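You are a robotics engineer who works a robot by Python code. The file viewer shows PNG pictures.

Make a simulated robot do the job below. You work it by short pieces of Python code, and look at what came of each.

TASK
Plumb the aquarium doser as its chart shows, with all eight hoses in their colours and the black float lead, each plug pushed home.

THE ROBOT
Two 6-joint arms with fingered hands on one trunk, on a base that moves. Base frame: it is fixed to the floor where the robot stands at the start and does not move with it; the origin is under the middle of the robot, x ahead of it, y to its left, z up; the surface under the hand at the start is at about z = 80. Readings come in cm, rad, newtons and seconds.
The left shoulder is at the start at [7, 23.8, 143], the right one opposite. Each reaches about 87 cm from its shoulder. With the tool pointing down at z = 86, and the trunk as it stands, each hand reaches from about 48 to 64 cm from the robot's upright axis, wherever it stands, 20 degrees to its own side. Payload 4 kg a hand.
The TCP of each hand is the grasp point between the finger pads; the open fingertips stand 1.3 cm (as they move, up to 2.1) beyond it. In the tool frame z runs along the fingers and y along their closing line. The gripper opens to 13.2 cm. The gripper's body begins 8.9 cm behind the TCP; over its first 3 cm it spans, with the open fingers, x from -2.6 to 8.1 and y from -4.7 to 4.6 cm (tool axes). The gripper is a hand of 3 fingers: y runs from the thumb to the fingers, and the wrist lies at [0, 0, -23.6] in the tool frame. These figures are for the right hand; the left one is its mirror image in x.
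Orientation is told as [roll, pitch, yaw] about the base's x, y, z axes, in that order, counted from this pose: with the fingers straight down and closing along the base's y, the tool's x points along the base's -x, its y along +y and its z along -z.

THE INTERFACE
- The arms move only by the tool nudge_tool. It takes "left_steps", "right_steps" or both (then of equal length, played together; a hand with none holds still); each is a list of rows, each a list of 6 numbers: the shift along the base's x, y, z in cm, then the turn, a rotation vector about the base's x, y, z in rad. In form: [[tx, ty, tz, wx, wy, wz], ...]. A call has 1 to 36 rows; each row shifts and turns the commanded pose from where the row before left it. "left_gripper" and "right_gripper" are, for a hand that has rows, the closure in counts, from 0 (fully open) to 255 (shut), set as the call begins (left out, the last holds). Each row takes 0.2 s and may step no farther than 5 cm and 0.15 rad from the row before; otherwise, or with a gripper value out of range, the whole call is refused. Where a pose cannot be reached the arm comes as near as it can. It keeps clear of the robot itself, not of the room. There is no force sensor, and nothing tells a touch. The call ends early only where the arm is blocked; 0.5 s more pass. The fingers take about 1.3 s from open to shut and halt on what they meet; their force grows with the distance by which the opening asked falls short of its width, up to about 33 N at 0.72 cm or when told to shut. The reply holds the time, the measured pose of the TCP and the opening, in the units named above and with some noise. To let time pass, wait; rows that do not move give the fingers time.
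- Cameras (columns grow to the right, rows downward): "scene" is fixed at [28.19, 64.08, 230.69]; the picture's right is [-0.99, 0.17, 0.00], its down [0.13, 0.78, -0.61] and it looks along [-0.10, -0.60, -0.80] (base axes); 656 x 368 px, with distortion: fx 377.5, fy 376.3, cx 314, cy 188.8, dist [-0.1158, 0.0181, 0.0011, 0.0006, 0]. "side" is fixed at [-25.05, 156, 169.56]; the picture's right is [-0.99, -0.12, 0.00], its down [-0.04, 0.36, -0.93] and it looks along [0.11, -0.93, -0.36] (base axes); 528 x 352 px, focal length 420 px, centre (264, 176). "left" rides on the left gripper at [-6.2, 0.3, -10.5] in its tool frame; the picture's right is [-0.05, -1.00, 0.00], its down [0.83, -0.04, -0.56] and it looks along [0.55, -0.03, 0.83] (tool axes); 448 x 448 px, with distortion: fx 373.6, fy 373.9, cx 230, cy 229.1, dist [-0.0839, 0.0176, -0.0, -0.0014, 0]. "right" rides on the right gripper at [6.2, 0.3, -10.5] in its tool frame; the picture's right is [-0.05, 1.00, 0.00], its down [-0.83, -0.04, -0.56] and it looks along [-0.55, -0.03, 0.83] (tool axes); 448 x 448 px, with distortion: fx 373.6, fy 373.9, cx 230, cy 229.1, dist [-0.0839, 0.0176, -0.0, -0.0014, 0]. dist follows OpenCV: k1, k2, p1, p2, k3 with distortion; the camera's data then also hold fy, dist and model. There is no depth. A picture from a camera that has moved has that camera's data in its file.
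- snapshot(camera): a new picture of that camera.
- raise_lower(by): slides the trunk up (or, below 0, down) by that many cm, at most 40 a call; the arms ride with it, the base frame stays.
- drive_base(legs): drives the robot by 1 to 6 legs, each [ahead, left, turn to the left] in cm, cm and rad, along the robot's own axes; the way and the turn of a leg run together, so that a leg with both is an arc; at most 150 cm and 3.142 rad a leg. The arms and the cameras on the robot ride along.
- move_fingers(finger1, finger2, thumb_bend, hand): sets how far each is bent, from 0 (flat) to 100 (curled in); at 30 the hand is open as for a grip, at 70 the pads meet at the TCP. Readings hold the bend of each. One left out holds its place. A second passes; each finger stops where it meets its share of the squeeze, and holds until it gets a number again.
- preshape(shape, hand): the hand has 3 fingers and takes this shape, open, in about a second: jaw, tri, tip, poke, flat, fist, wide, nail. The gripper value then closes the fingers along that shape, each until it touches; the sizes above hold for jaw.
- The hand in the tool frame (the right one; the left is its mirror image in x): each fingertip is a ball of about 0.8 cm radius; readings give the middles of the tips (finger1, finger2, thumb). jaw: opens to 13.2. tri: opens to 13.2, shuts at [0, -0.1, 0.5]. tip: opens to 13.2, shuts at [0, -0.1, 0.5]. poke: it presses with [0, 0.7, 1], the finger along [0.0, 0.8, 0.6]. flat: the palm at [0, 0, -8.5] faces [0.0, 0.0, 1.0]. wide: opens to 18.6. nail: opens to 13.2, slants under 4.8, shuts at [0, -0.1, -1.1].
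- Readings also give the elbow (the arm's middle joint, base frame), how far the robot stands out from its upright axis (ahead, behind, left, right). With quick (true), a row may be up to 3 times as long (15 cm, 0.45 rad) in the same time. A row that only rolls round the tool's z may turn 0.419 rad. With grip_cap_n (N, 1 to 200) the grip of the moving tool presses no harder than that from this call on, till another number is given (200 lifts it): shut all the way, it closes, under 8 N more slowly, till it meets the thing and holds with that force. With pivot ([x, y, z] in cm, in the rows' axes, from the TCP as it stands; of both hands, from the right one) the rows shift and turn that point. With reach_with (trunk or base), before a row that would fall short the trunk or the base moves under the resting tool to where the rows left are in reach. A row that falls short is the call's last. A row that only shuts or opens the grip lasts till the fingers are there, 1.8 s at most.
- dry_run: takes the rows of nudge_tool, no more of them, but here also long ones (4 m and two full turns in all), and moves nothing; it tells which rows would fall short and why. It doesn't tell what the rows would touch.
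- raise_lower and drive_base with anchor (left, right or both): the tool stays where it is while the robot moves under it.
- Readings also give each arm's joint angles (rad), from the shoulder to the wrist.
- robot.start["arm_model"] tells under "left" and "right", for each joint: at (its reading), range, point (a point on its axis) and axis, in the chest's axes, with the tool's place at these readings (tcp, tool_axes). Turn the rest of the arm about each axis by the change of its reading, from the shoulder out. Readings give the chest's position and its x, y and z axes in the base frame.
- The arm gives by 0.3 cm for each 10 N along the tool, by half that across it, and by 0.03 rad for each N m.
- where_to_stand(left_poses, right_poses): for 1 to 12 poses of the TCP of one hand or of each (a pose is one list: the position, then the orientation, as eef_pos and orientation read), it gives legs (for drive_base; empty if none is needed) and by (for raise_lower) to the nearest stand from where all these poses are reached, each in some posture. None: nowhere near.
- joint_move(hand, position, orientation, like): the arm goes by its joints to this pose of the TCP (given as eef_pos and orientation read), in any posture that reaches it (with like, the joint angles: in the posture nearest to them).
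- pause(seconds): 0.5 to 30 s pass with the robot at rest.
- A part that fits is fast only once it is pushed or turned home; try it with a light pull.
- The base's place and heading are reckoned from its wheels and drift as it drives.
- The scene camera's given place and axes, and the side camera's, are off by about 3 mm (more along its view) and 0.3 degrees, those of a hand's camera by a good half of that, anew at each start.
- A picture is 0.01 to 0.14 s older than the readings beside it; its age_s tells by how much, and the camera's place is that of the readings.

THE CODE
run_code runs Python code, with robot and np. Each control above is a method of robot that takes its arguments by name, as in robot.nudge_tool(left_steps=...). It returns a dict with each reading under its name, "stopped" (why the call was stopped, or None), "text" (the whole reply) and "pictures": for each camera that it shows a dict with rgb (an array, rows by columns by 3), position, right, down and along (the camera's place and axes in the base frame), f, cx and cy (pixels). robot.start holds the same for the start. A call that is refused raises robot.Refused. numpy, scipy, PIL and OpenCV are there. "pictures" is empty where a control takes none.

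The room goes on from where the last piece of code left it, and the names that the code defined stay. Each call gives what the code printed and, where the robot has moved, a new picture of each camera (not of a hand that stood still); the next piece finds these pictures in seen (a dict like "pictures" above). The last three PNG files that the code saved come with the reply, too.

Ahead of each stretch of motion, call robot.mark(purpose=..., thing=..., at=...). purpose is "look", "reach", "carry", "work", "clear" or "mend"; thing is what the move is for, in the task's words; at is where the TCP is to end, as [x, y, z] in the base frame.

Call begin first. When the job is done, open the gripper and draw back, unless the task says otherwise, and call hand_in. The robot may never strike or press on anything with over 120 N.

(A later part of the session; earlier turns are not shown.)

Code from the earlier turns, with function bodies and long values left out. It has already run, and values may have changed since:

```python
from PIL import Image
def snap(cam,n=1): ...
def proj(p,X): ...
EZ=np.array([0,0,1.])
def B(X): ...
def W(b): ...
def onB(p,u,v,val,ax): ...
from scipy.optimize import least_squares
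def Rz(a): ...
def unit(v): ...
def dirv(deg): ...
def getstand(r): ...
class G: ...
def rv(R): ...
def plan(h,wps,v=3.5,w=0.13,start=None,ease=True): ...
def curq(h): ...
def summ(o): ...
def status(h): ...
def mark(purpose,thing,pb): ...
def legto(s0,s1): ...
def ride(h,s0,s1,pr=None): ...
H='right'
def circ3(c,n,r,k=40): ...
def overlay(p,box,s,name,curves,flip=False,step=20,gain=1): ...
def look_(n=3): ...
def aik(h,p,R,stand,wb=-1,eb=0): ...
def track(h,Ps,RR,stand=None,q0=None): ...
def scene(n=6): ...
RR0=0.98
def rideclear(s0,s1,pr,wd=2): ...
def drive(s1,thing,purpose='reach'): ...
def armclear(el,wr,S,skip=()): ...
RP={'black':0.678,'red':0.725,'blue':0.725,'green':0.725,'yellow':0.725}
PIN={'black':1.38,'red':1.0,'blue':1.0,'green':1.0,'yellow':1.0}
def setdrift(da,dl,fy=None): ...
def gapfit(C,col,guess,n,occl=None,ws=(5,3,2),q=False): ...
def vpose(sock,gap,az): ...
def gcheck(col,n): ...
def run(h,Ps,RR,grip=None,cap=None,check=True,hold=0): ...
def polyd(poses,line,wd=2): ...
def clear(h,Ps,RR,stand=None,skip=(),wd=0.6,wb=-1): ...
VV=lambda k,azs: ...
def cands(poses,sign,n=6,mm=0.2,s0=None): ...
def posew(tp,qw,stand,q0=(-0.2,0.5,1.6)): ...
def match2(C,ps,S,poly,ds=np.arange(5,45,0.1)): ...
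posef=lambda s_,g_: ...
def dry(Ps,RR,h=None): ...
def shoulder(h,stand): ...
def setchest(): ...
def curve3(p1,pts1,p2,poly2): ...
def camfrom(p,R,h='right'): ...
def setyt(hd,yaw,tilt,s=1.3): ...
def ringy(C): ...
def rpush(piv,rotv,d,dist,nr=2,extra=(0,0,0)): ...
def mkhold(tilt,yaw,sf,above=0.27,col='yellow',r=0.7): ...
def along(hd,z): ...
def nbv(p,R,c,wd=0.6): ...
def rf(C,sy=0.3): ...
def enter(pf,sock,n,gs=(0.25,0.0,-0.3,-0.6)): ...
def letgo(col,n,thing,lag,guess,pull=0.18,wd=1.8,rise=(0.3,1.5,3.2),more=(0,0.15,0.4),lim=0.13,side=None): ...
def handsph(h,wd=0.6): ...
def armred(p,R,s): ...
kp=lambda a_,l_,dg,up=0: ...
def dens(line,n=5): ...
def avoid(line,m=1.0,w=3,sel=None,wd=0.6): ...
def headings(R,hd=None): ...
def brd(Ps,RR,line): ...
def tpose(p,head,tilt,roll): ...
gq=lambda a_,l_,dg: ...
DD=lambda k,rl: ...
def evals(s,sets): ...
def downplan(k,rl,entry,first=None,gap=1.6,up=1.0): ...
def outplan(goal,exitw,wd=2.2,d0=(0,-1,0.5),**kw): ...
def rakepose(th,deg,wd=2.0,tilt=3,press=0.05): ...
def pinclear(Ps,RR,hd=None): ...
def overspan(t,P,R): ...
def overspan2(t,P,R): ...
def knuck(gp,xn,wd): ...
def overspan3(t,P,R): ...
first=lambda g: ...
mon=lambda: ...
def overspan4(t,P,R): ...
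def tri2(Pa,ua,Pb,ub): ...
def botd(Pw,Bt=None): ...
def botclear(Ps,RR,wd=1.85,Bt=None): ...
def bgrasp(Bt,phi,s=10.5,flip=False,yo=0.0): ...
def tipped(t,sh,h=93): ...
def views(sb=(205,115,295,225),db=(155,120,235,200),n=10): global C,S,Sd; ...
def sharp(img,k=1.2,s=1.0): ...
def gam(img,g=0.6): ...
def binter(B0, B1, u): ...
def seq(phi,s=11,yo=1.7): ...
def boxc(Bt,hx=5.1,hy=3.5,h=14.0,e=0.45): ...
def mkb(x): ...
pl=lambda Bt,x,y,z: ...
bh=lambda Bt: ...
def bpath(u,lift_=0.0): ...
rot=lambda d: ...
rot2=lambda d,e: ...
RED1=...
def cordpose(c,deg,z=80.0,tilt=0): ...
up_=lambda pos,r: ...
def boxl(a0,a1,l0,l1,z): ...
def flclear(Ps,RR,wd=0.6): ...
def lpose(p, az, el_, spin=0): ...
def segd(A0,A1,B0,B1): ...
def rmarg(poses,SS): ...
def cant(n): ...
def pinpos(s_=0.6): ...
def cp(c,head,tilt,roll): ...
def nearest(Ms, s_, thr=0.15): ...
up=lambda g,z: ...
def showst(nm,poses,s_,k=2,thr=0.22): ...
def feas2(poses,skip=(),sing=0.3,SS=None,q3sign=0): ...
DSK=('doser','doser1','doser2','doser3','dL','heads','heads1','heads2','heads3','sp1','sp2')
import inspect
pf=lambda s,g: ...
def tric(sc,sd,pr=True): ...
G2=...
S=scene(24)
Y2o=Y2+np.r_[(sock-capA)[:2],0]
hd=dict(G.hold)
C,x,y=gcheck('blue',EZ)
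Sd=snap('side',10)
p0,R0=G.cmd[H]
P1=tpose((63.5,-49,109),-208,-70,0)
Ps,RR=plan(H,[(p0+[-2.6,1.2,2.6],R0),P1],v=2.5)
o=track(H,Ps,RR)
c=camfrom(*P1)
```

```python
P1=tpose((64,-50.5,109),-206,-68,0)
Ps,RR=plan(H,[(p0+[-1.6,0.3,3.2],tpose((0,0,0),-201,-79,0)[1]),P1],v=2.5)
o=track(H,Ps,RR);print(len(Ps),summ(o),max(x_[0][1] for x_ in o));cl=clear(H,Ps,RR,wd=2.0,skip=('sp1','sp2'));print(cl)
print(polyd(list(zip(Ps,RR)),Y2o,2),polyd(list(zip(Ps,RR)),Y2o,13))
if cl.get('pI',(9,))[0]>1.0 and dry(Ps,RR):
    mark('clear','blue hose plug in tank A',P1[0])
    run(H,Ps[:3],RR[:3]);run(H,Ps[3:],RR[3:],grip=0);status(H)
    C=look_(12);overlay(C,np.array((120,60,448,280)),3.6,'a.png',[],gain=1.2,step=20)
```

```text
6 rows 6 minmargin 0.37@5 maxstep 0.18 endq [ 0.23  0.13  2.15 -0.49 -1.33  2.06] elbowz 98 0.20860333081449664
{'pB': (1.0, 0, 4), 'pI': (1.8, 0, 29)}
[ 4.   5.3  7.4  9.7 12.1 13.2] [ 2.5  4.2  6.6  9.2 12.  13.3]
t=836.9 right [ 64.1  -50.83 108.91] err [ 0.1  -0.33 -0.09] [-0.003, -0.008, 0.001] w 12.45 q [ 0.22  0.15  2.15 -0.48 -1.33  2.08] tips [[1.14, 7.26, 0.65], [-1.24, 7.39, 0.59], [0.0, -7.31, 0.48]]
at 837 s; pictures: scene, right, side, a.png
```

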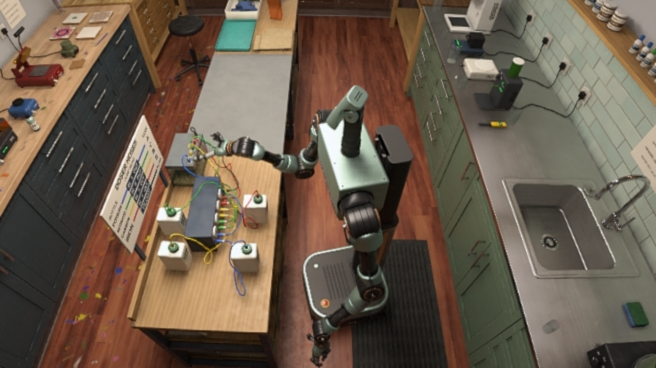

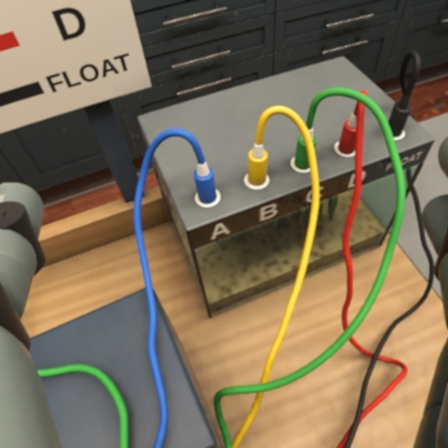

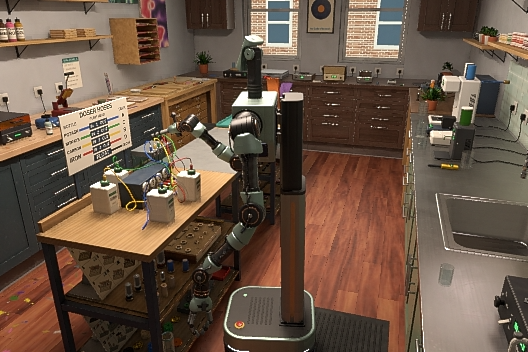

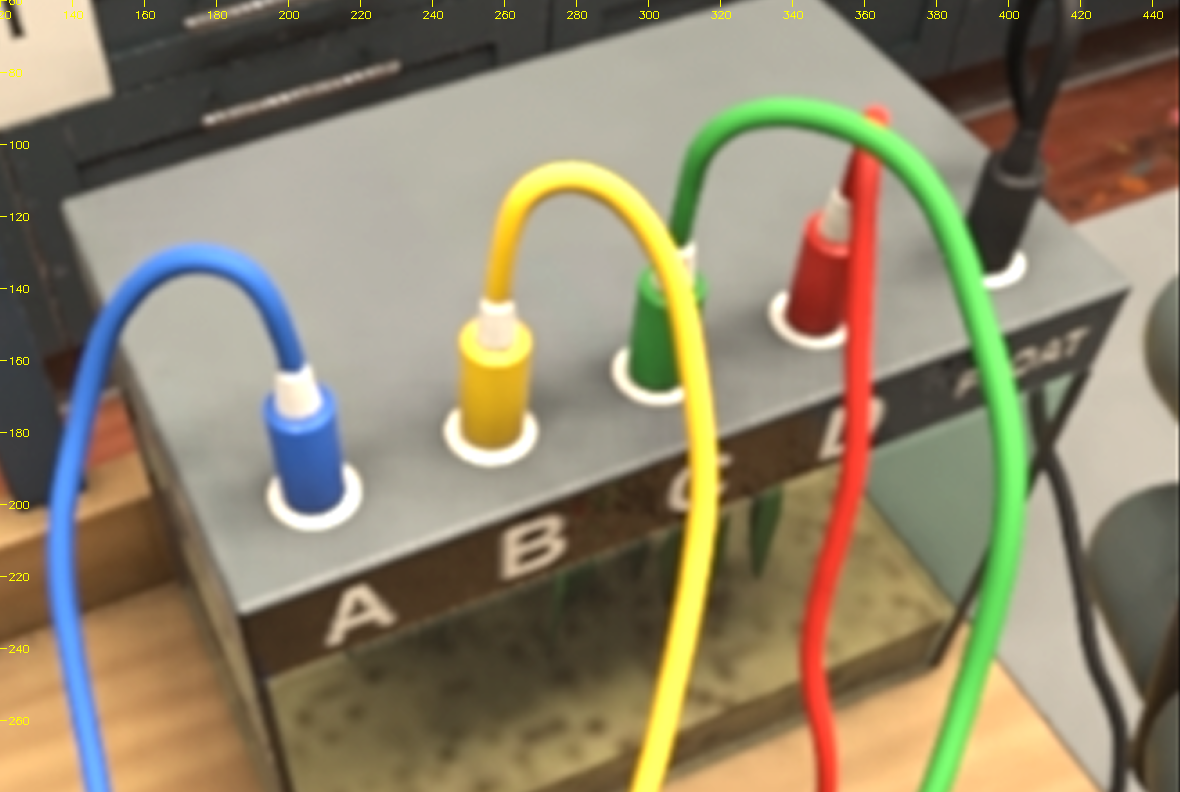

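```python
for col,(u,v) in zip(['blue','yellow','green','red','black'],[(207,196.5),(256.3,179),(302.5,162.5),(346,147.5),(393,133)]):
    g=onB(C,u,v,97,2)
    try:
        x_,y_=gapfit(C,col,g,EZ,occl=None,q=True,ws=(3,2,1.5));print(col,end=' ');x_,y_=gapfit(C,col,x_[:3],EZ,occl=None,ws=(2,1.5))
    except Exception as e: print(col,'fit failed',e)
s0=getstand(G.r);print(s0)
ports=[onB(S,u,v,84,2)+[0.3,-5.3,0] for u,v in [(215,240),(216,233),(217,227),(218,220.5),(219,214.5),(220,208.5),(221,202.5),(222,197),(222,191)]]
iron=onB(S,257.5,197,96.3,2)+[0,-5.3,0];print(np.array(ports),iron)
for P_,hd_,t in [((60,-40,113),-180,-55),((62,-38,113),-175,-50),((63,-38,112),-175,-42),((62,-36,112),-170,-45)]:
    ps=tpose(P_,hd_,t,0);q,m,el,wr=aik(H,*ps,s0[None],-1);print(P_,hd_,t,q.round(2),m.round(2),el.round(0))
    for back in (10,20,28):
        c=camfrom(ps[0]-[back,0,0],ps[1]);print('    ',back,[proj(c,W(p)).round().tolist() for p in (ports[0],ports[-1],iron)])
```

```text
blue ring [ 74.17 -53.31  97.     0.98] gap 0.075 lat 0.011 r 0.662 yaw -0.9 rms 0.16
yellow ring [ 73.89 -57.33  97.     0.99] gap 0.109 lat -0.014 r 0.662 yaw 1.3 rms 0.19
green ring [ 73.6  -61.4   97.     1.04] gap 0.077 lat -0.019 r 0.672 yaw -0.4 rms 0.65
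red ring [ 73.3  -65.34  97.     0.97] gap 0.117 lat -0.048 r 0.699 yaw 1.8 rms 0.55
black ring [ 72.77 -70.09  97.     0.79] gap 0.371 lat 0.067 r 0.704 yaw -4.6 rms 0.91
[ -1.96 -21.9  128.07   0.15]
[[ 60.52 -18.65  84.  ]
 [ 60.64 -22.26  84.  ]
 [ 60.68 -25.42  84.  ]
 [ 60.78 -28.92  84.  ]
 [ 60.83 -32.22  84.  ]
 [ 60.89 -35.6   84.  ]
 [ 60.95 -39.06  84.  ]
 [ 60.97 -42.29  84.  ]
 [ 61.53 -45.9   84.  ]] [ 41.19 -33.7   96.3 ]
(60, -40, 113) -180 -55 [[ 0.38  0.07  2.33 -0.07 -1.75  1.68]] [0.18] [[ 25. -44.  99.]]
     10 [[59.0, 236.0], [290.0, 219.0], [153.0, 432.0]]
     20 [[70.0, 163.0], [283.0, 146.0], [158.0, 288.0]]
     28 [[78.0, 113.0], [278.0, 96.0], [162.0, 194.0]]
(62, -38, 113) -175 -50 [[ 0.49  0.06  2.21  0.   -1.82  1.64]] [0.19] [[ 28. -43. 101.]]
     10 [[81.0, 215.0], [315.0, 217.0], [171.0, 432.0]]
     20 [[94.0, 140.0], [314.0, 139.0], [183.0, 289.0]]
     28 [[105.0, 86.0], [313.0, 84.0], [192.0, 191.0]]
(63, -38, 112) -175 -42 [[ 0.59  0.06  2.09  0.02 -1.93  1.64]] [0.08] [[ 30. -43. 103.]]
     10 [[73.0, 185.0], [316.0, 186.0], [171.0, 411.0]]
     20 [[83.0, 103.0], [317.0, 101.0], [180.0, 272.0]]
     28 [[91.0, 42.0], [317.0, 39.0], [187.0, 167.0]]
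(62, -36, 112) -170 -45 [[ 0.54  0.03  2.15  0.05 -1.89  1.58]] [0.12] [[ 29. -42. 102.]]
     10 [[100.0, 178.0], [341.0, 200.0], [186.0, 409.0]]
     20 [[118.0, 100.0], [348.0, 117.0], [207.0, 268.0]]
     28 [[132.0, 43.0], [352.0, 58.0], [223.0, 166.0]]
at 837 s; pictures: none, as the robot has not moved
```

```python
C=look_(24)
g=np.array([72.98,-69.42,97.0])
print(RP,PIN,RR0)
cs=[]
for gg in (g,np.array([73.3,-65.37,97.0])):
    cs+=[proj(C,circ3(W(gg),W(EZ),RR0)),proj(C,circ3(W(gg),W(EZ),0.7)),proj(C,circ3(W(gg+EZ*2.64),W(EZ),0.7))]
a=overlay(C,np.array((330,90,420,160)),10,None,[],gain=1.6,step=10);b=overlay(C,np.array((330,90,420,160)),10,None,cs,gain=1.6,step=10)
Image.fromarray(np.vstack([a,b])).save('a.png')
```

```text
{'black': 0.678, 'red': 0.69, 'blue': 0.69, 'green': 0.69, 'yellow': 0.69} {'black': 1.38, 'red': 1.0, 'blue': 1.0, 'green': 1.0, 'yellow': 1.0} 0.98
at 837 s; pictures: a.png
```

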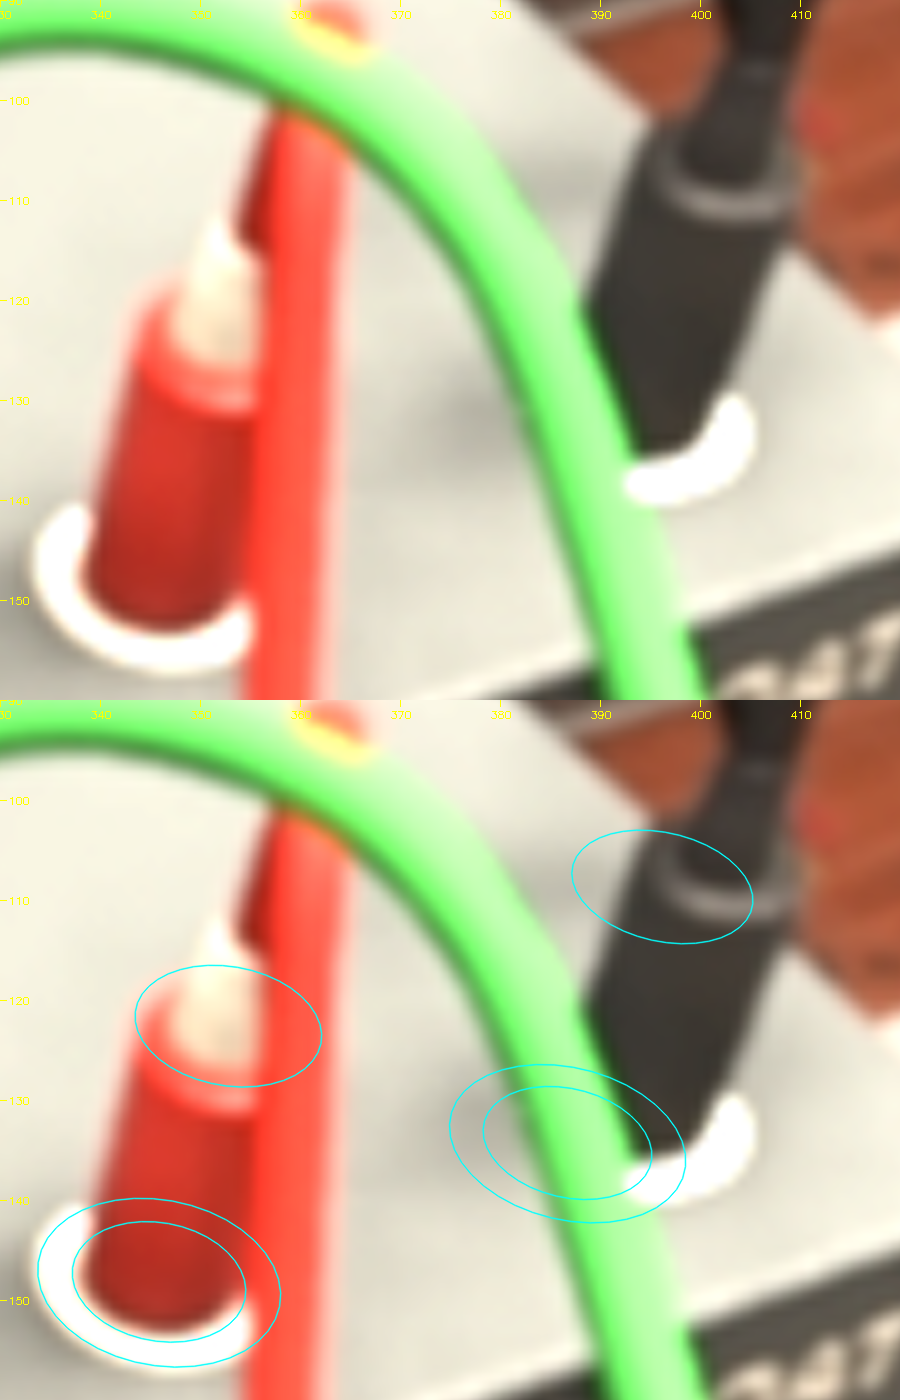

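```python
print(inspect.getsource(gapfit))
g=onB(C,393.4,132,97,2);print(g)
cs=[proj(C,circ3(W(g),W(EZ),RR0)),proj(C,circ3(W(g),W(EZ),0.678)),proj(C,circ3(W(g+EZ*2.64),W(EZ),0.678))]
overlay(C,np.array((370,90,420,150)),14,'a.png',cs,gain=1.0,step=10)
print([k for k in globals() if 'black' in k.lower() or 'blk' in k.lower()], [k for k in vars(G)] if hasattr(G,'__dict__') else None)
```

```text
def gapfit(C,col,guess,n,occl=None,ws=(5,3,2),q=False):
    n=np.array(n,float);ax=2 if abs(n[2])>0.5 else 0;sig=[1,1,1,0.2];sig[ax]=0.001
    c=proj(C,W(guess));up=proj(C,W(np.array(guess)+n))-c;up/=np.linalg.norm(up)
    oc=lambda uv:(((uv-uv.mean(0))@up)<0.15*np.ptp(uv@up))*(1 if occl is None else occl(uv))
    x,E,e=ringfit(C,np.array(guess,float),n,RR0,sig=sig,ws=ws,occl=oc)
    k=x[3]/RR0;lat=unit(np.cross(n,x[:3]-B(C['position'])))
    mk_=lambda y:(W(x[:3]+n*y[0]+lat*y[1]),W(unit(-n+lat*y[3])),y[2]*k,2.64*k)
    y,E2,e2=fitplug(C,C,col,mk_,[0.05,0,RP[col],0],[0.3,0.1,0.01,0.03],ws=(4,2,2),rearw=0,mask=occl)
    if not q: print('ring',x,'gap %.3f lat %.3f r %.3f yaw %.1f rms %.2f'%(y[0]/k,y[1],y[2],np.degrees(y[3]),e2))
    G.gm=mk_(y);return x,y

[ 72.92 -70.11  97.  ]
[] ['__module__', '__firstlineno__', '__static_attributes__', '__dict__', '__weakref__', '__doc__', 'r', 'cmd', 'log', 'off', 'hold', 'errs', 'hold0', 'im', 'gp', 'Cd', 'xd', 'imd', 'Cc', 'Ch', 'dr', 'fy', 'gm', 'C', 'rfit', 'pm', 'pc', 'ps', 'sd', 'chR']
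at 837 s; pictures: a.png
```

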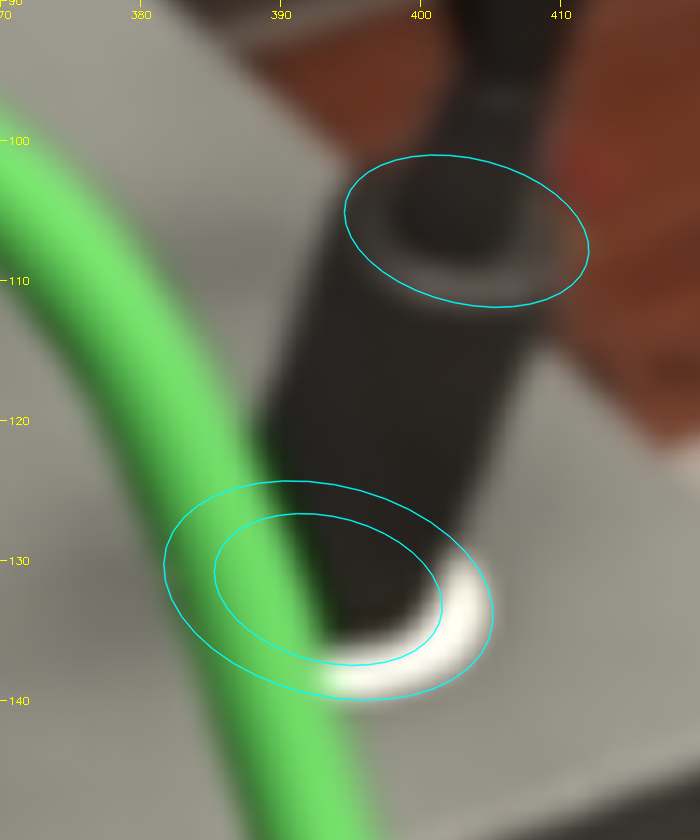

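```python
from scipy.ndimage import map_coordinates
lin=(C['rgb'].astype(float)/255)**2.2
rings={'blue':(74.17,-53.31),'yellow':(73.89,-57.33),'green':(73.6,-61.36),'red':(73.3,-65.34),'black':(72.92,-70.11)}
o_=B(C['position'])
for col,xy in rings.items():
    g=np.r_[xy,97.];h=unit(np.r_[(o_-g)[:2],0]);el=np.arcsin(unit(o_-g)[2]);out=[]
    ch={'blue':0,'yellow':2,'green':0,'red':1,'black':1}[col]
    for a in ((-20,0,20) if col!='black' else (20,35,50,70)):
        d=Rz(np.radians(a))@h;rr=np.linspace(0.1,1.5,141);uv=np.array([proj(C,W(g+d*r_)) for r_ in rr])
        pr=map_coordinates(lin[...,ch],[uv[:,1]-0.5,uv[:,0]-0.5],order=1)
        i=pr.argmax();lo=pr[:10].mean();hi=pr[-10:].mean();pk=pr[i]
        ri=np.interp((lo+pk)/2,pr[:i+1],rr[:i+1]);ro=np.interp(-(hi+pk)/2,-pr[i:],rr[i:])
        out.append((a,round(ri,3),round(ro,3),round(ro-ri,3),round(pk,2)))
    print(col,round(np.degrees(el)),[tuple(float(v) for v in t) for t in out])
```

```text
blue 50 [(-20.0, 0.69, 0.985, 0.294, 0.99), (0.0, 0.691, 1.002, 0.311, 0.99), (20.0, 0.697, 1.008, 0.311, 0.99)]
yellow 48 [(-20.0, 0.659, 0.982, 0.324, 0.8), (0.0, 0.675, 1.008, 0.334, 0.8), (20.0, 0.7, 1.017, 0.317, 0.85)]
green 45 [(-20.0, 0.71, 1.01, 0.3, 0.8), (0.0, 0.733, 1.022, 0.289, 0.82), (20.0, 0.736, 1.024, 0.287, 0.85)]
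red 42 [(-20.0, 0.674, 0.962, 0.288, 0.52), (0.0, 0.698, 0.985, 0.287, 0.62), (20.0, 0.727, 1.012, 0.285, 0.68)]
black 38 [(20.0, 0.663, 1.016, 0.352, 0.89), (35.0, 0.653, 0.984, 0.332, 0.93), (50.0, 0.649, 0.961, 0.312, 0.91), (70.0, 0.657, 0.954, 0.297, 0.97)]
at 837 s; pictures: none, as the robot has not moved
```

```python
print({k:v for k,v in G.r.items() if 'out' in k or 'ahead' in k or 'elbow' in k})
S=scene(8);overlay(S,np.array((280,150,560,368)),3.5,'a.png',[],step=20)
for u,v,z in [(470,300,0),(455,230,0),(488,230,90),(505,300,90)]: print(onB(S,u,v,z,2))
P2=tpose((61.5,-39,114),-177,-52,0)
Ps,RR=plan(H,[P2],v=3.2)
o=track(H,Ps,RR);print(len(Ps),summ(o),clear(H,Ps,RR,wd=13,skip=('sp1','sp2')))
s0=getstand(G.r);s1=s0+np.r_[-21*np.cos(s0[3]),-21*np.sin(s0[3]),0,0]
print(s1,legto(s0,s1),rideclear(s0,s1,P2,wd=13))
print(G.cmd['left'][0])
```

```text
{'left_elbow': [-1.2, 12.68, 97.53], 'right_elbow': [10.19, -50.09, 97.43], "right joints allow a turn about the tool's z of": [0.873, -5.061], 'stands out': [67.0, 26.2, 50.2, 46.7]}
[-84.53 -17.34   0.  ]
[-85.34 -69.84  -0.  ]
[-60.86 -16.07  90.  ]
[-59.62  16.26  90.  ]
6 rows 6 minmargin 0.19@5 maxstep 0.10 endq [ 0.49  0.08  2.25 -0.01 -1.82  1.67] elbowz 98 {}
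[-22.72 -25.1  128.07   0.15] [-21.000000000000004, -1.5948561547196193e-15, 0.0] ({}, 'base front 23.0', 'left hand', array([-4.49, 25.28, 50.84]))
[16.26 28.48 50.84]
at 837 s; pictures: a.png
```

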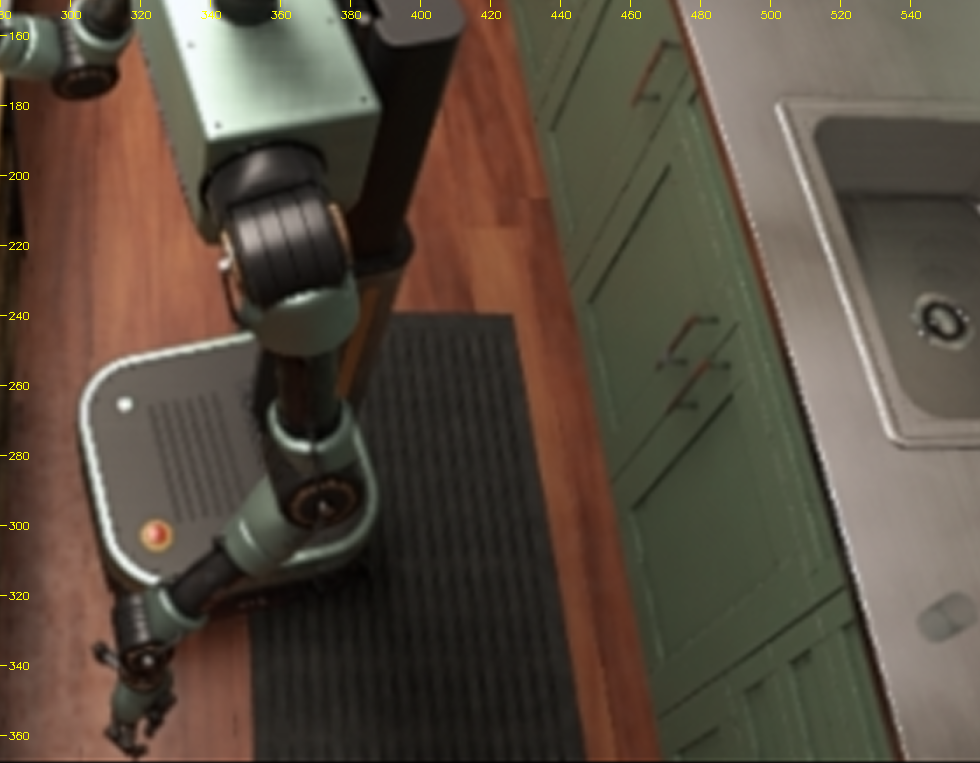

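```python
assert dry(Ps,RR)
s1=s0+np.r_[-13*np.cos(s0[3]),-13*np.sin(s0[3]),0,0]
mark('clear','hand clear of the doser and hoses',ride(H,s0,s1,P2)[0])
run(H,Ps,RR);status(H)
drive(s1,'hand clear of the doser and hoses',None);setchest()
C=look_(24)
overlay(C,np.array((0,0,448,448)),2.3,'a.png',[],gain=1.2,step=40)
overlay(C,np.array((60,150,340,270)),5,'b.png',[],gain=1.4,step=20);
```

```text
t=839.3 right [ 61.32 -39.23 113.91] err [-0.18 -0.23 -0.09] [-0.002, -0.007, 0.001] w 13.08 q [ 0.47  0.09  2.27  0.   -1.81  1.67] tips [[1.25, 7.43, 0.6], [-1.22, 7.38, 0.47], [0.01, -7.49, 0.44]]
stand [-15.2  -23.85 128.05   0.15] t 841.2 hand [ 48.67 -41.56 113.84]
at 841 s; pictures: scene, right, left, side, a.png, b.png
```

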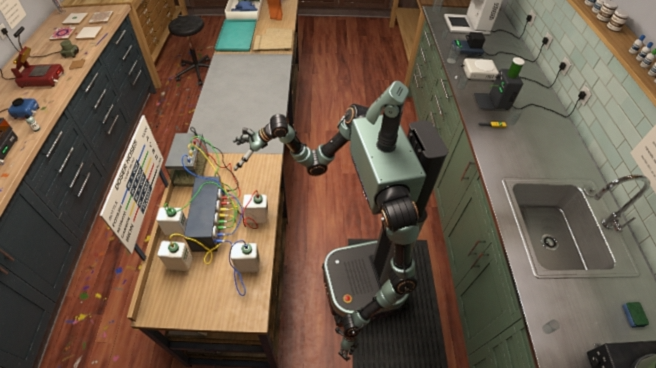

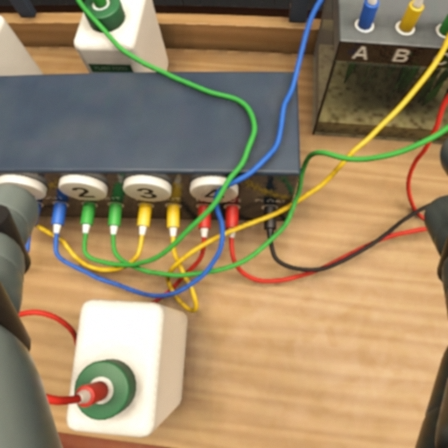

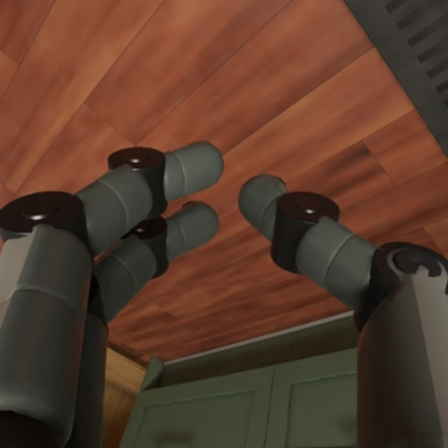

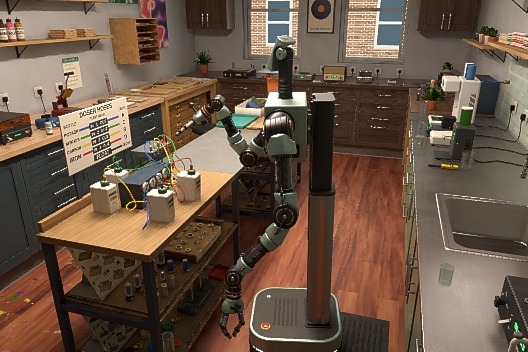

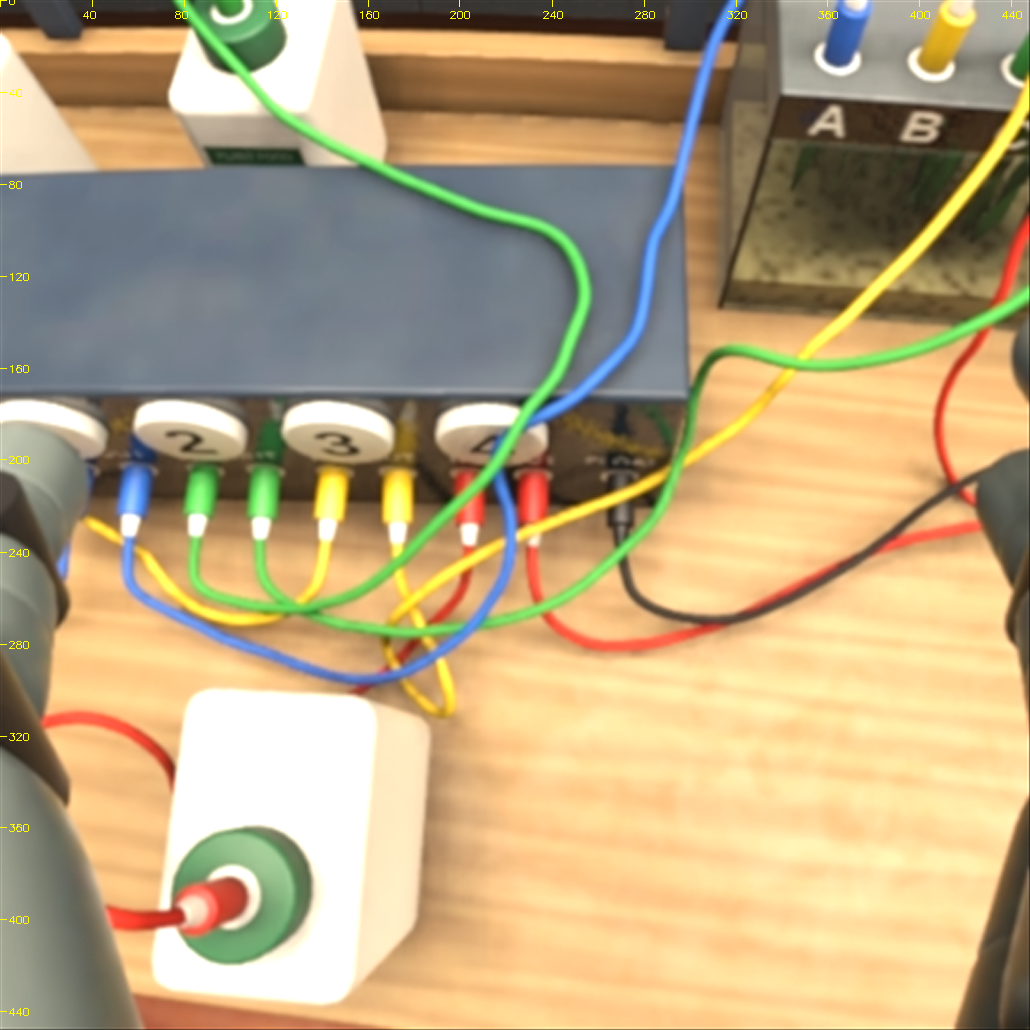

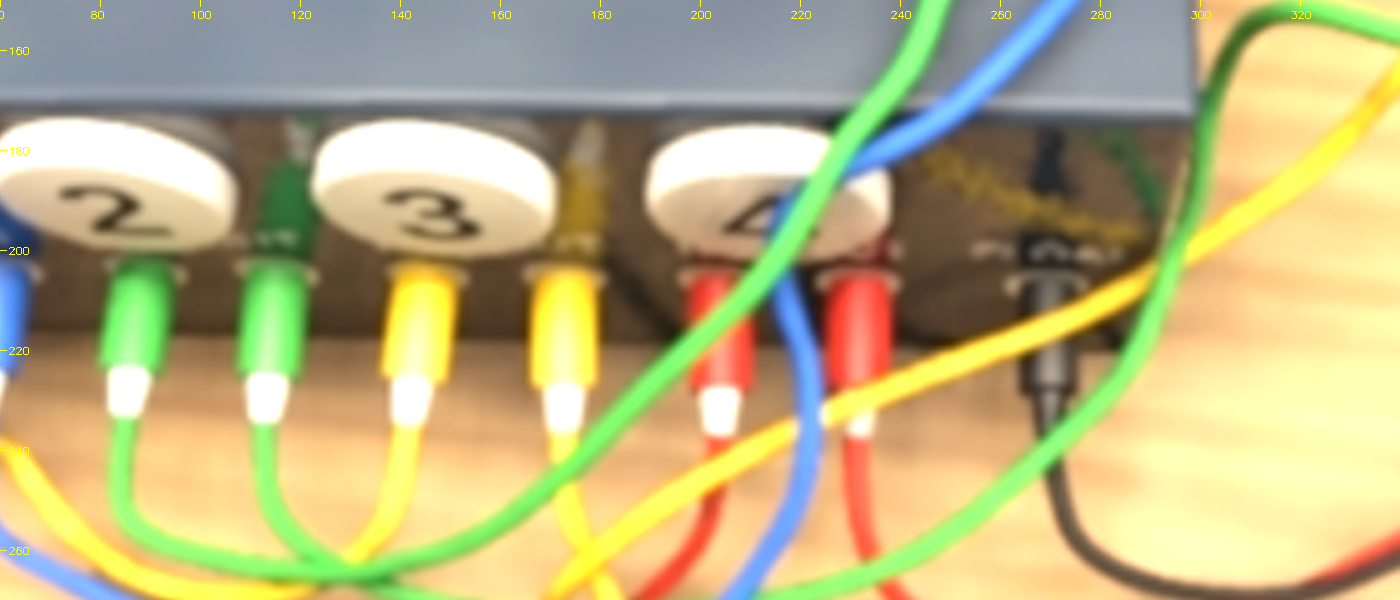

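```python
S=scene(24);Sd=snap('side',24)
S0=robot.start['pictures']['scene'];Sd0=robot.start['pictures']['side']
box=np.array((125,110,295,305))
Image.fromarray(np.hstack([overlay(S0,box,4.5,None,[],step=20),overlay(S,box,4.5,None,[],step=20)])).save('a.png')
overlay(Sd,np.array((80,125,210,230)),9,'b.png',[],step=10)
g=onB(C,102,389,96.25,2)
cs=[proj(C,circ3(W(g),W(EZ),RR0)),proj(C,circ3(W(g),W(EZ),0.69)),proj(C,circ3(W(g+EZ*2.64),W(EZ),0.69))]
a=overlay(C,np.array((60,355,140,425)),8,None,[],gain=1.0,step=10);b=overlay(C,np.array((60,355,140,425)),8,None,cs,gain=1.0,step=10)
Image.fromarray(np.hstack([a,b])).save('c.png')
rear=np.array([onB(C,u,v,84.6,2) for u,v in [(56.7,223.8),(86,222.8),(113.6,224.5),(142.5,225.2),(172.8,226.3),(204,227.2),(232,228.5)]])
k=np.polyfit(rear[:,1],rear[:,0],1);print(rear, rear[:,0]-np.polyval(k,rear[:,1]))
print(G.r['left_gripper_width'],G.r['right_gripper_width'])
```

```text
[[ 58.09 -19.51  84.6 ]
 [ 58.23 -23.13  84.6 ]
 [ 58.03 -26.51  84.6 ]
 [ 57.96 -29.98  84.6 ]
 [ 57.84 -33.55  84.6 ]
 [ 57.74 -37.18  84.6 ]
 [ 57.6  -40.4   84.6 ]] [-0.12  0.12  0.01  0.03  0.    0.01 -0.05]
0.57 13.08
at 841 s; pictures: a.png, b.png, c.png
```

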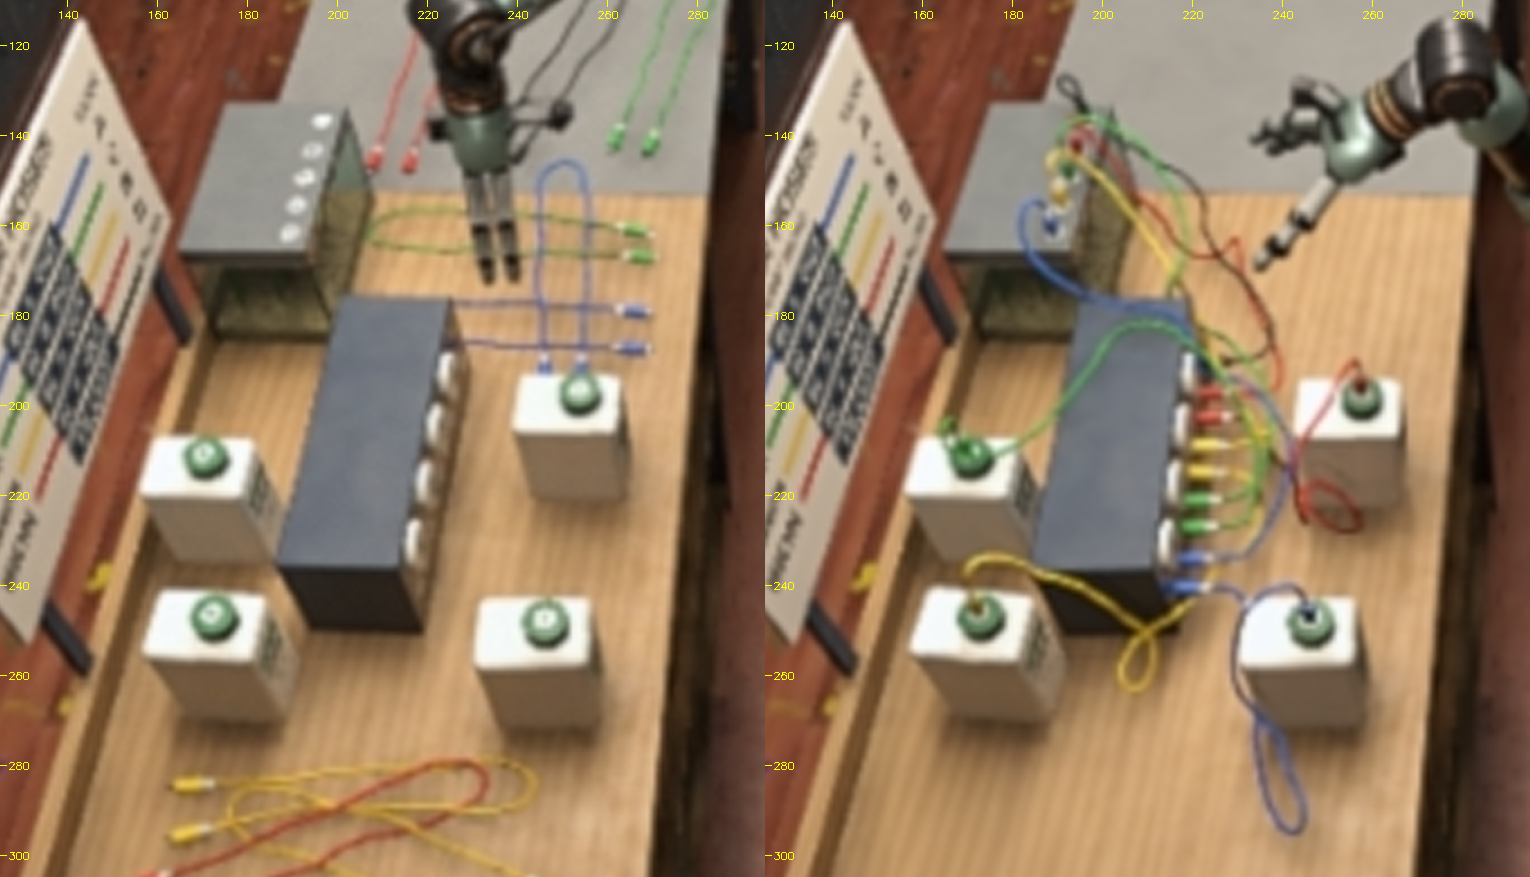

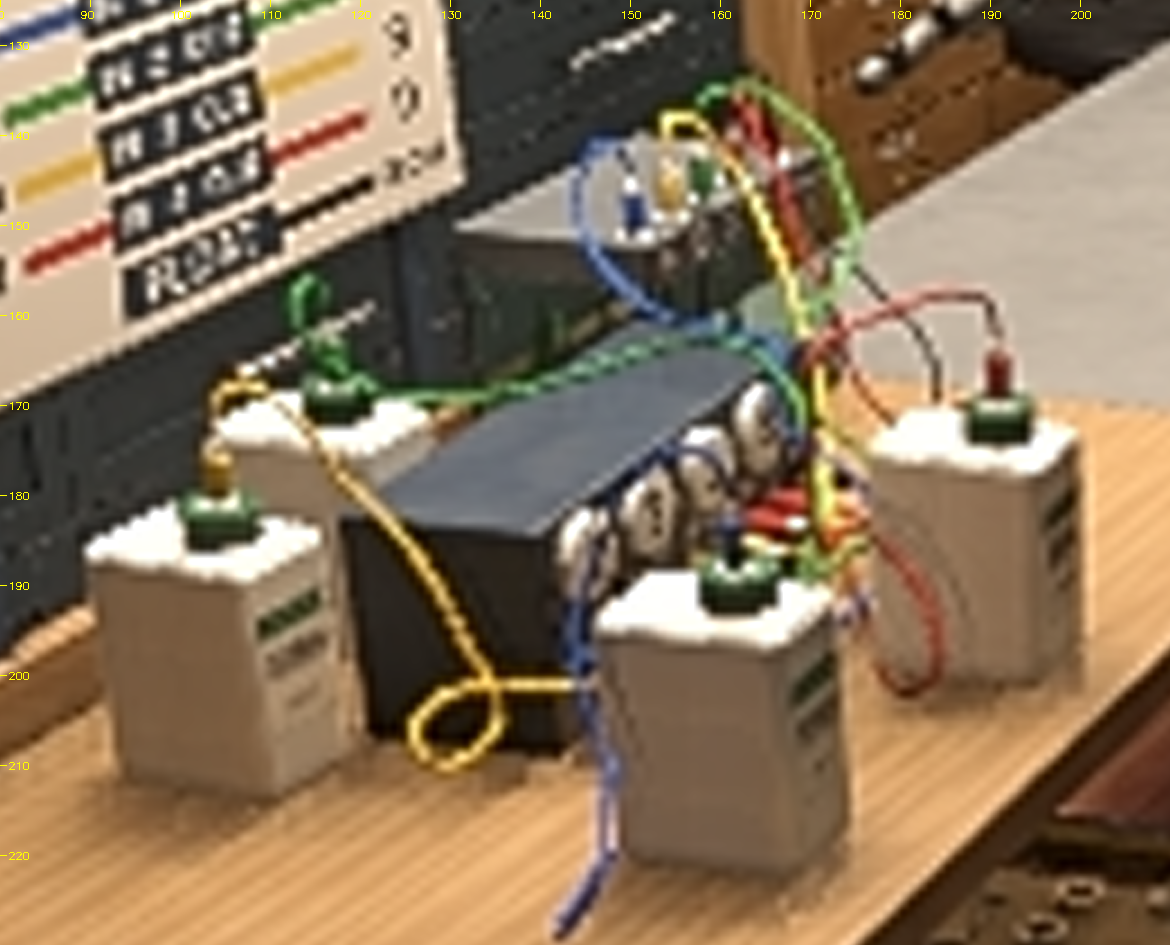

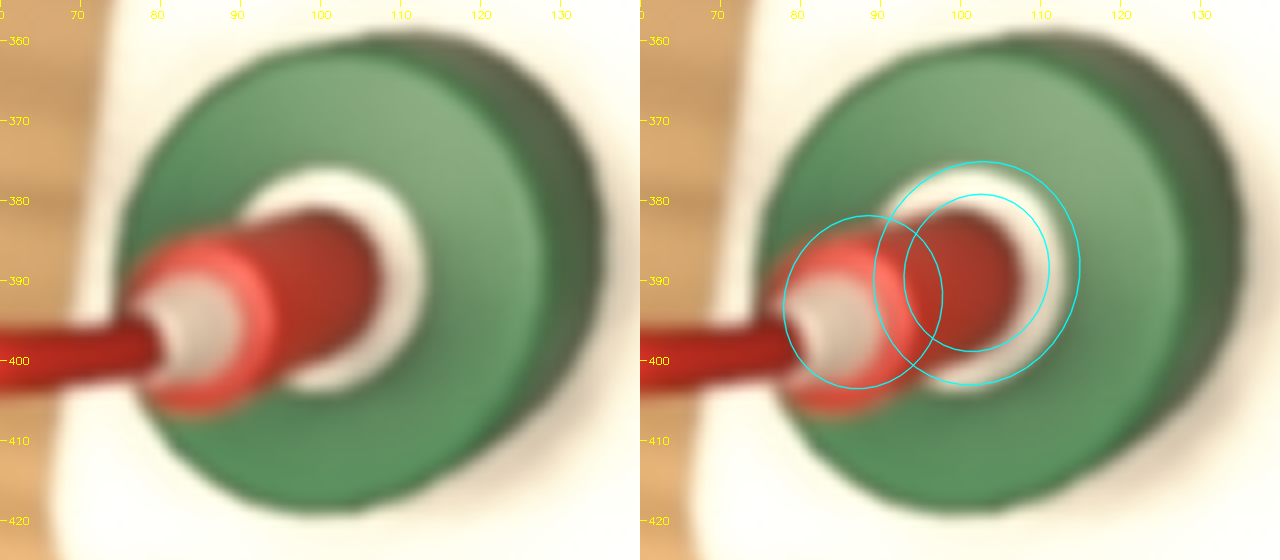

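```python
C=look_(40)
lin=(C['rgb'].astype(float)/255)**2.2
g=onB(C,100.3,390,96.25,2);o_=B(C['position']);h=unit(np.r_[(o_-g)[:2],0]);el=np.arcsin(unit(o_-g)[2]);print(g,np.degrees(el),np.linalg.norm(o_-g))
inn=[];outp=[]
for a in range(-110,111,10):
    d=Rz(np.radians(a))@h;rr=np.linspace(0.2,1.4,121);uv=np.array([proj(C,W(g+d*r_)) for r_ in rr])
    pr=map_coordinates(lin[...,2],[uv[:,1]-0.5,uv[:,0]-0.5],order=1)
    i=pr.argmax();lo=pr[:10].mean();hi=pr[-10:].mean();pk=pr[i]
    ri=np.interp((lo+pk)/2,pr[:i+1],rr[:i+1]);ro=np.interp(-(hi+pk)/2,-pr[i:],rr[i:])
    print(a,round(ri,3),round(ro,3),round(ro-ri,3),round(pk,2));inn.append(g+d*ri);outp.append(g+d*ro)
def cf(P,r=None):
    P=np.array(P)[:,:2];x=least_squares(lambda x:np.linalg.norm(P-x[:2],axis=1)-(x[2] if r is None else r),np.r_[g[:2],0.8]).x;return x
ci=cf(inn[3:-3]);co=cf(outp[1:-1]);print(ci,co,'offset along view',(co[:2]-ci[:2])@h[:2],'gap',(co[:2]-ci[:2])@h[:2]*np.tan(el))
```

```text
[ 41.15 -31.31  96.25] 69.07603525356268 30.986496190824145
-110 0.807 0.992 0.185 0.34
-100 0.777 0.982 0.205 0.48
-90 0.755 0.987 0.231 0.49
-80 0.732 0.982 0.25 0.43
-70 0.721 0.99 0.268 0.41
-60 0.707 0.995 0.287 0.41
-50 0.695 0.993 0.298 0.46
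-40 0.684 0.998 0.314 0.49
-30 0.672 0.996 0.324 0.48
-20 0.663 0.991 0.329 0.5
-10 0.649 0.976 0.327 0.53
0 0.635 0.97 0.336 0.58
10 0.635 0.961 0.326 0.64
20 0.631 0.965 0.334 0.71
30 0.635 0.968 0.332 0.77
40 0.633 0.958 0.324 0.79
50 0.623 0.939 0.316 0.79
60 0.624 0.933 0.309 0.81
70 0.627 0.932 0.304 0.81
80 0.632 0.929 0.296 0.78
90 0.646 0.924 0.279 0.74
100 0.663 0.926 0.263 0.72
110 0.691 0.937 0.246 0.68
[ 41.09 -31.28   0.69] [ 41.13 -31.34   0.96] offset along view 0.06957297338718002 gap 0.1819651967138463
at 841 s; pictures: none, as the robot has not moved
```

```python
s0=getstand(G.r);print(s0,curq(H));capI=np.array([41.13,-31.34,96.25])
res=[]
for az in (205,215,225,235,245):
  for el_ in (32,38):
    for dist in (25,28):
      for t in (-85,-75):
        c=capI+dist*(np.cos(np.radians(el_))*dirv(az)+np.sin(np.radians(el_))*EZ)
        R=tpose((0,0,0),az,t,0)[1];p=c-R@np.array([6.2,0.3,-10.5])
        q,m,e_,w_=aik(H,p,R,s0[None],-1);m=min(m[0],1.42-q[0,1])
        if m>0.05: print(az,el_,dist,t,p,q[0].round(2),round(m,2),polyd([(p,R)],np.array(RED1)+[0,-5.3,0],13))
print(np.array(RED1))
```

```text
[-15.2  -23.85 128.05   0.15] [ 0.48  0.1   2.26  0.01 -1.82  1.68]
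215 38 25 -85 [ 32.95 -36.7  104.55] [-0.68  0.79  2.46 -0.35 -0.16  2.5 ] 0.05 [9.7]
225 32 25 -85 [ 32.94 -39.11 102.41] [-0.79  1.25  2.3  -1.97 -0.34 -1.92] 0.17 [10.5]
225 38 25 -85 [ 34.   -38.04 104.55] [-0.73  1.29  2.34 -1.73 -0.32 -2.09] 0.13 [9.2]
[[ 42.  -29.3 100. ]
 [ 42.2 -29.5 102.5]
 [ 43.6 -26.  104.2]
 [ 45.5 -22.5 104. ]
 [ 47.  -19.5 102.5]
 [ 47.  -17.7 100. ]
 [ 47.1 -17.7  95. ]
 [ 46.7 -18.   91.5]
 [ 46.5 -22.   90. ]
 [ 46.  -24.   88. ]
 [ 44.  -23.5  82. ]
 [ 45.  -22.   80.3]
 [ 48.  -26.   82. ]
 [ 52.  -31.   85. ]]
at 841 s; pictures: none, as the robot has not moved
```

```python
rng=np.random.default_rng(1);q0=np.array(curq(H));p0,R0=G.cmd[H];res=[]
RED=np.array(RED1)+[-0.9,-2.0,0]
for _ in range(9000):
    az=rng.uniform(190,330);el_=rng.uniform(28,42);dist=rng.uniform(22,30)
    c=capI+dist*(np.cos(np.radians(el_))*dirv(az)+np.sin(np.radians(el_))*EZ)
    hd_=az+rng.uniform(-25,25);t=-90+(el_-33.5)+rng.uniform(-8,24);rl=rng.uniform(-20,20)
    R=tpose((0,0,0),hd_,t,rl)[1];p=c-R@np.array([6.2,0.3,-10.5])
    q,m,e_,w_=aik(H,p,R,s0[None],-1);m=min(m[0],1.35-q[0,1],abs(q[0,4])-0.2)
    if m<0.15: continue
    uv=proj(camfrom(p,R),W(capI))
    if not(90<uv[0]<370 and 60<uv[1]<400): continue
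    cost=np.linalg.norm(p-p0)/3.5+np.linalg.norm(rv(R@R0.T))/0.13+np.abs(q[0]-q0).max()*3
    res.append((cost,az,el_,dist,hd_,t,rl,p,q[0],m,uv))
res.sort(key=lambda r_:r_[0])
for r_ in res[:8]: print(np.round(r_[:7],1),r_[7],r_[8].round(2),round(r_[9],2),r_[10].round(),polyd([tpose(r_[7],*r_[4:7])],RED,13))
```

```text
[ 17.2 252.8  41.7  22.  230.2 -68.5  19.8] [ 38.35 -39.01 101.94] [-0.35  1.16  2.14  1.94 -0.41  0.96] 0.19 [223. 171.] [9.3]
[ 18.2 264.9  41.1  23.8 243.4 -58.9   9.6] [ 40.28 -43.06 101.33] [-0.09  1.1   1.92  1.91 -0.92  0.75] 0.25 [172.  97.] [11.4]
[ 18.4 270.8  41.3  28.2 247.9 -69.2  -2. ] [ 44.33 -45.49 105.3 ] [ 0.01  1.07  1.76  2.13 -0.94  0.35] 0.28 [115. 160.] [12.5]
[ 18.4 274.6  41.9  26.  251.7 -66.3   3.7] [ 44.03 -43.6  103.76] [ 0.14  0.91  1.7   1.94 -1.17  0.5 ] 0.44 [143. 151.] [11.2]
[ 18.5 267.9  41.   26.6 244.7 -64.4  11.9] [ 41.12 -44.22 103.83] [-0.09  1.15  1.86  2.13 -0.91  0.62] 0.2 [179. 139.] [12.4]
[ 18.6 192.   35.   22.2 214.8 -95.6  -0.3] [ 32.24 -28.59 103.85] [-0.6  -0.12  2.33  1.45 -0.53  0.09] 0.19 [370. 283.] [5.9]
[ 18.6 251.8  40.3  22.1 232.9 -88.8   0.3] [ 41.85 -38.93 104.15] [-0.27  0.84  1.99  2.31 -0.46  0.05] 0.26 [151. 278.] [6.6]
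[ 18.7 265.9  41.   26.5 246.9 -62.7  -4. ] [ 42.61 -45.51 103.34] [-0.11  1.19  1.87  2.09 -0.82  0.4 ] 0.16 [120. 106.] [12.7]
at 841 s; pictures: none, as the robot has not moved
```

```python
G.hold=dict(sh=np.array([-2.2,-0.1,-0.58]),d=unit([-0.993,-0.02,0.12]),n=unit([-0.12,0,-0.993]),r=0.7,pin=1.0,col='red',L=2.64)
setdrift(-0.3,-2.8)
for az in (240,250,260,270,280):
    gp_=vpose(capI,-1.0,az);out=[]
    for b,u in ((0,0),(5,2.5),(9,5.5)):
        ps=(gp_[0]+dirv(az)*b+EZ*u,gp_[1]);q,m,e_,w_=aik(H,*ps,s0[None],-1);print(az,b,ps[0],q[0].round(2),m.round(2),armclear(e_,np.broadcast_to(w_,e_.shape),s0[None],skip=DSK).round(1),polyd([ps],RED[2:],3))
```

```text
240 0 [ 41.6  -30.64  98.37] [-0.1   0.41  1.89  1.64 -0.81  0.34] [0.62] [13.6] [5.6]
240 5 [ 39.1  -34.97 100.87] [-0.24  0.7   2.    1.93 -0.65  0.28] [0.51] [19.] [8.6]
240 9 [ 37.1  -38.44 103.87] [-0.42  1.11  2.09  2.62 -0.42 -0.17] [0.24] [22.4] [12.3]
250 0 [ 41.47 -30.57  98.37] [ 0.    0.43  1.77  1.77 -1.02  0.25] [0.75] [13.8] [5.4]
250 5 [ 39.76 -35.27 100.87] [-0.09  0.67  1.85  2.01 -0.92  0.2 ] [0.67] [18.4] [8.4]
250 9 [ 38.39 -39.03 103.87] [-0.21  0.96  1.91  2.35 -0.8   0.06] [0.51] [21.5] [12.2]
260 0 [ 41.33 -30.52  98.37] [ 0.13  0.42  1.62  1.81 -1.25  0.18] [0.76] [14.2] [5.1]
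260 5 [ 40.46 -35.45 100.87] [ 0.07  0.61  1.67  2.01 -1.21  0.17] [0.8] [17.8] [8.2]
260 9 [ 39.77 -39.39 103.87] [ 0.03  0.8   1.7   2.2  -1.16  0.14] [0.66] [20.3] [12.]
270 0 [ 41.19 -30.5   98.37] [ 0.26  0.39  1.45  1.82 -1.48  0.12] [0.53] [12.6] [4.9]
270 5 [ 41.19 -35.5  100.87] [ 0.25  0.53  1.46  1.96 -1.49  0.13] [0.52] [14.4] [7.9]
270 9 [ 41.19 -39.5  103.87] [ 0.25  0.66  1.47  2.09 -1.5   0.15] [0.51] [16.8] [11.7]
280 0 [ 41.04 -30.5   98.37] [ 0.4   0.34  1.27  1.78 -1.7   0.06] [0.31] [10.1] [4.6]
280 5 [ 41.91 -35.43 100.87] [ 0.44  0.45  1.24  1.88 -1.75  0.07] [0.26] [11.8] [7.5]
280 9 [ 42.6  -39.37 103.87] [ 0.48  0.55  1.21  1.97 -1.79  0.1 ] [0.22] [13.5] [11.3]
at 841 s; pictures: none, as the robot has not moved
```

```python
gp_=vpose(capI,-1.0,262);PL=(gp_[0]+dirv(262)*8+EZ*4.5,gp_[1])
p0,R0=G.cmd[H]
best=None
for mid in [None,tpose((47,-41,109),-138,-60,0),tpose((47,-40,108),-135,-52,0),tpose((48,-39,109),-130,-55,0),tpose((46,-41,108),-125,-50,0)]:
    Ps,RR=plan(H,([mid] if mid else [])+[PL],v=3.2,w=0.13)
    o=track(H,Ps,RR);print(len(Ps),summ(o),'q1max',round(max(x_[0][1] for x_ in o),2),polyd(list(zip(Ps,RR)),RED,13).min(),polyd(list(zip(Ps,RR)),G2+[0,2.5,0],13).min(),clear(H,Ps,RR,wd=13,skip=('sp1','sp2','pI')))
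```

```text
13 rows 13 minmargin 0.18@2 maxstep 0.42 endq [ 0.08  0.72  1.65  2.13 -1.24  0.15] elbowz 100 q1max 1.11 7.5 16.8 {}
13 rows 13 minmargin 0.23@0 maxstep 0.28 endq [ 0.08  0.72  1.65  2.13 -1.24  0.15] elbowz 101 q1max 0.98 7.3 15.6 {}
14 rows 14 minmargin 0.21@0 maxstep 0.22 endq [ 0.08  0.72  1.65  2.13 -1.24  0.15] elbowz 101 q1max 0.87 6.2 15.6 {}
14 rows 14 minmargin 0.21@0 maxstep 0.21 endq [ 0.08  0.72  1.65  2.13 -1.24  0.15] elbowz 101 q1max 0.8 6.5 15.9 {}
14 rows 14 minmargin 0.21@0 maxstep 0.24 endq [ 0.08  0.72  1.65  2.13 -1.24  0.15] elbowz 101 q1max 0.9 8.0 15.8 {}
at 841 s; pictures: none, as the robot has not moved
```

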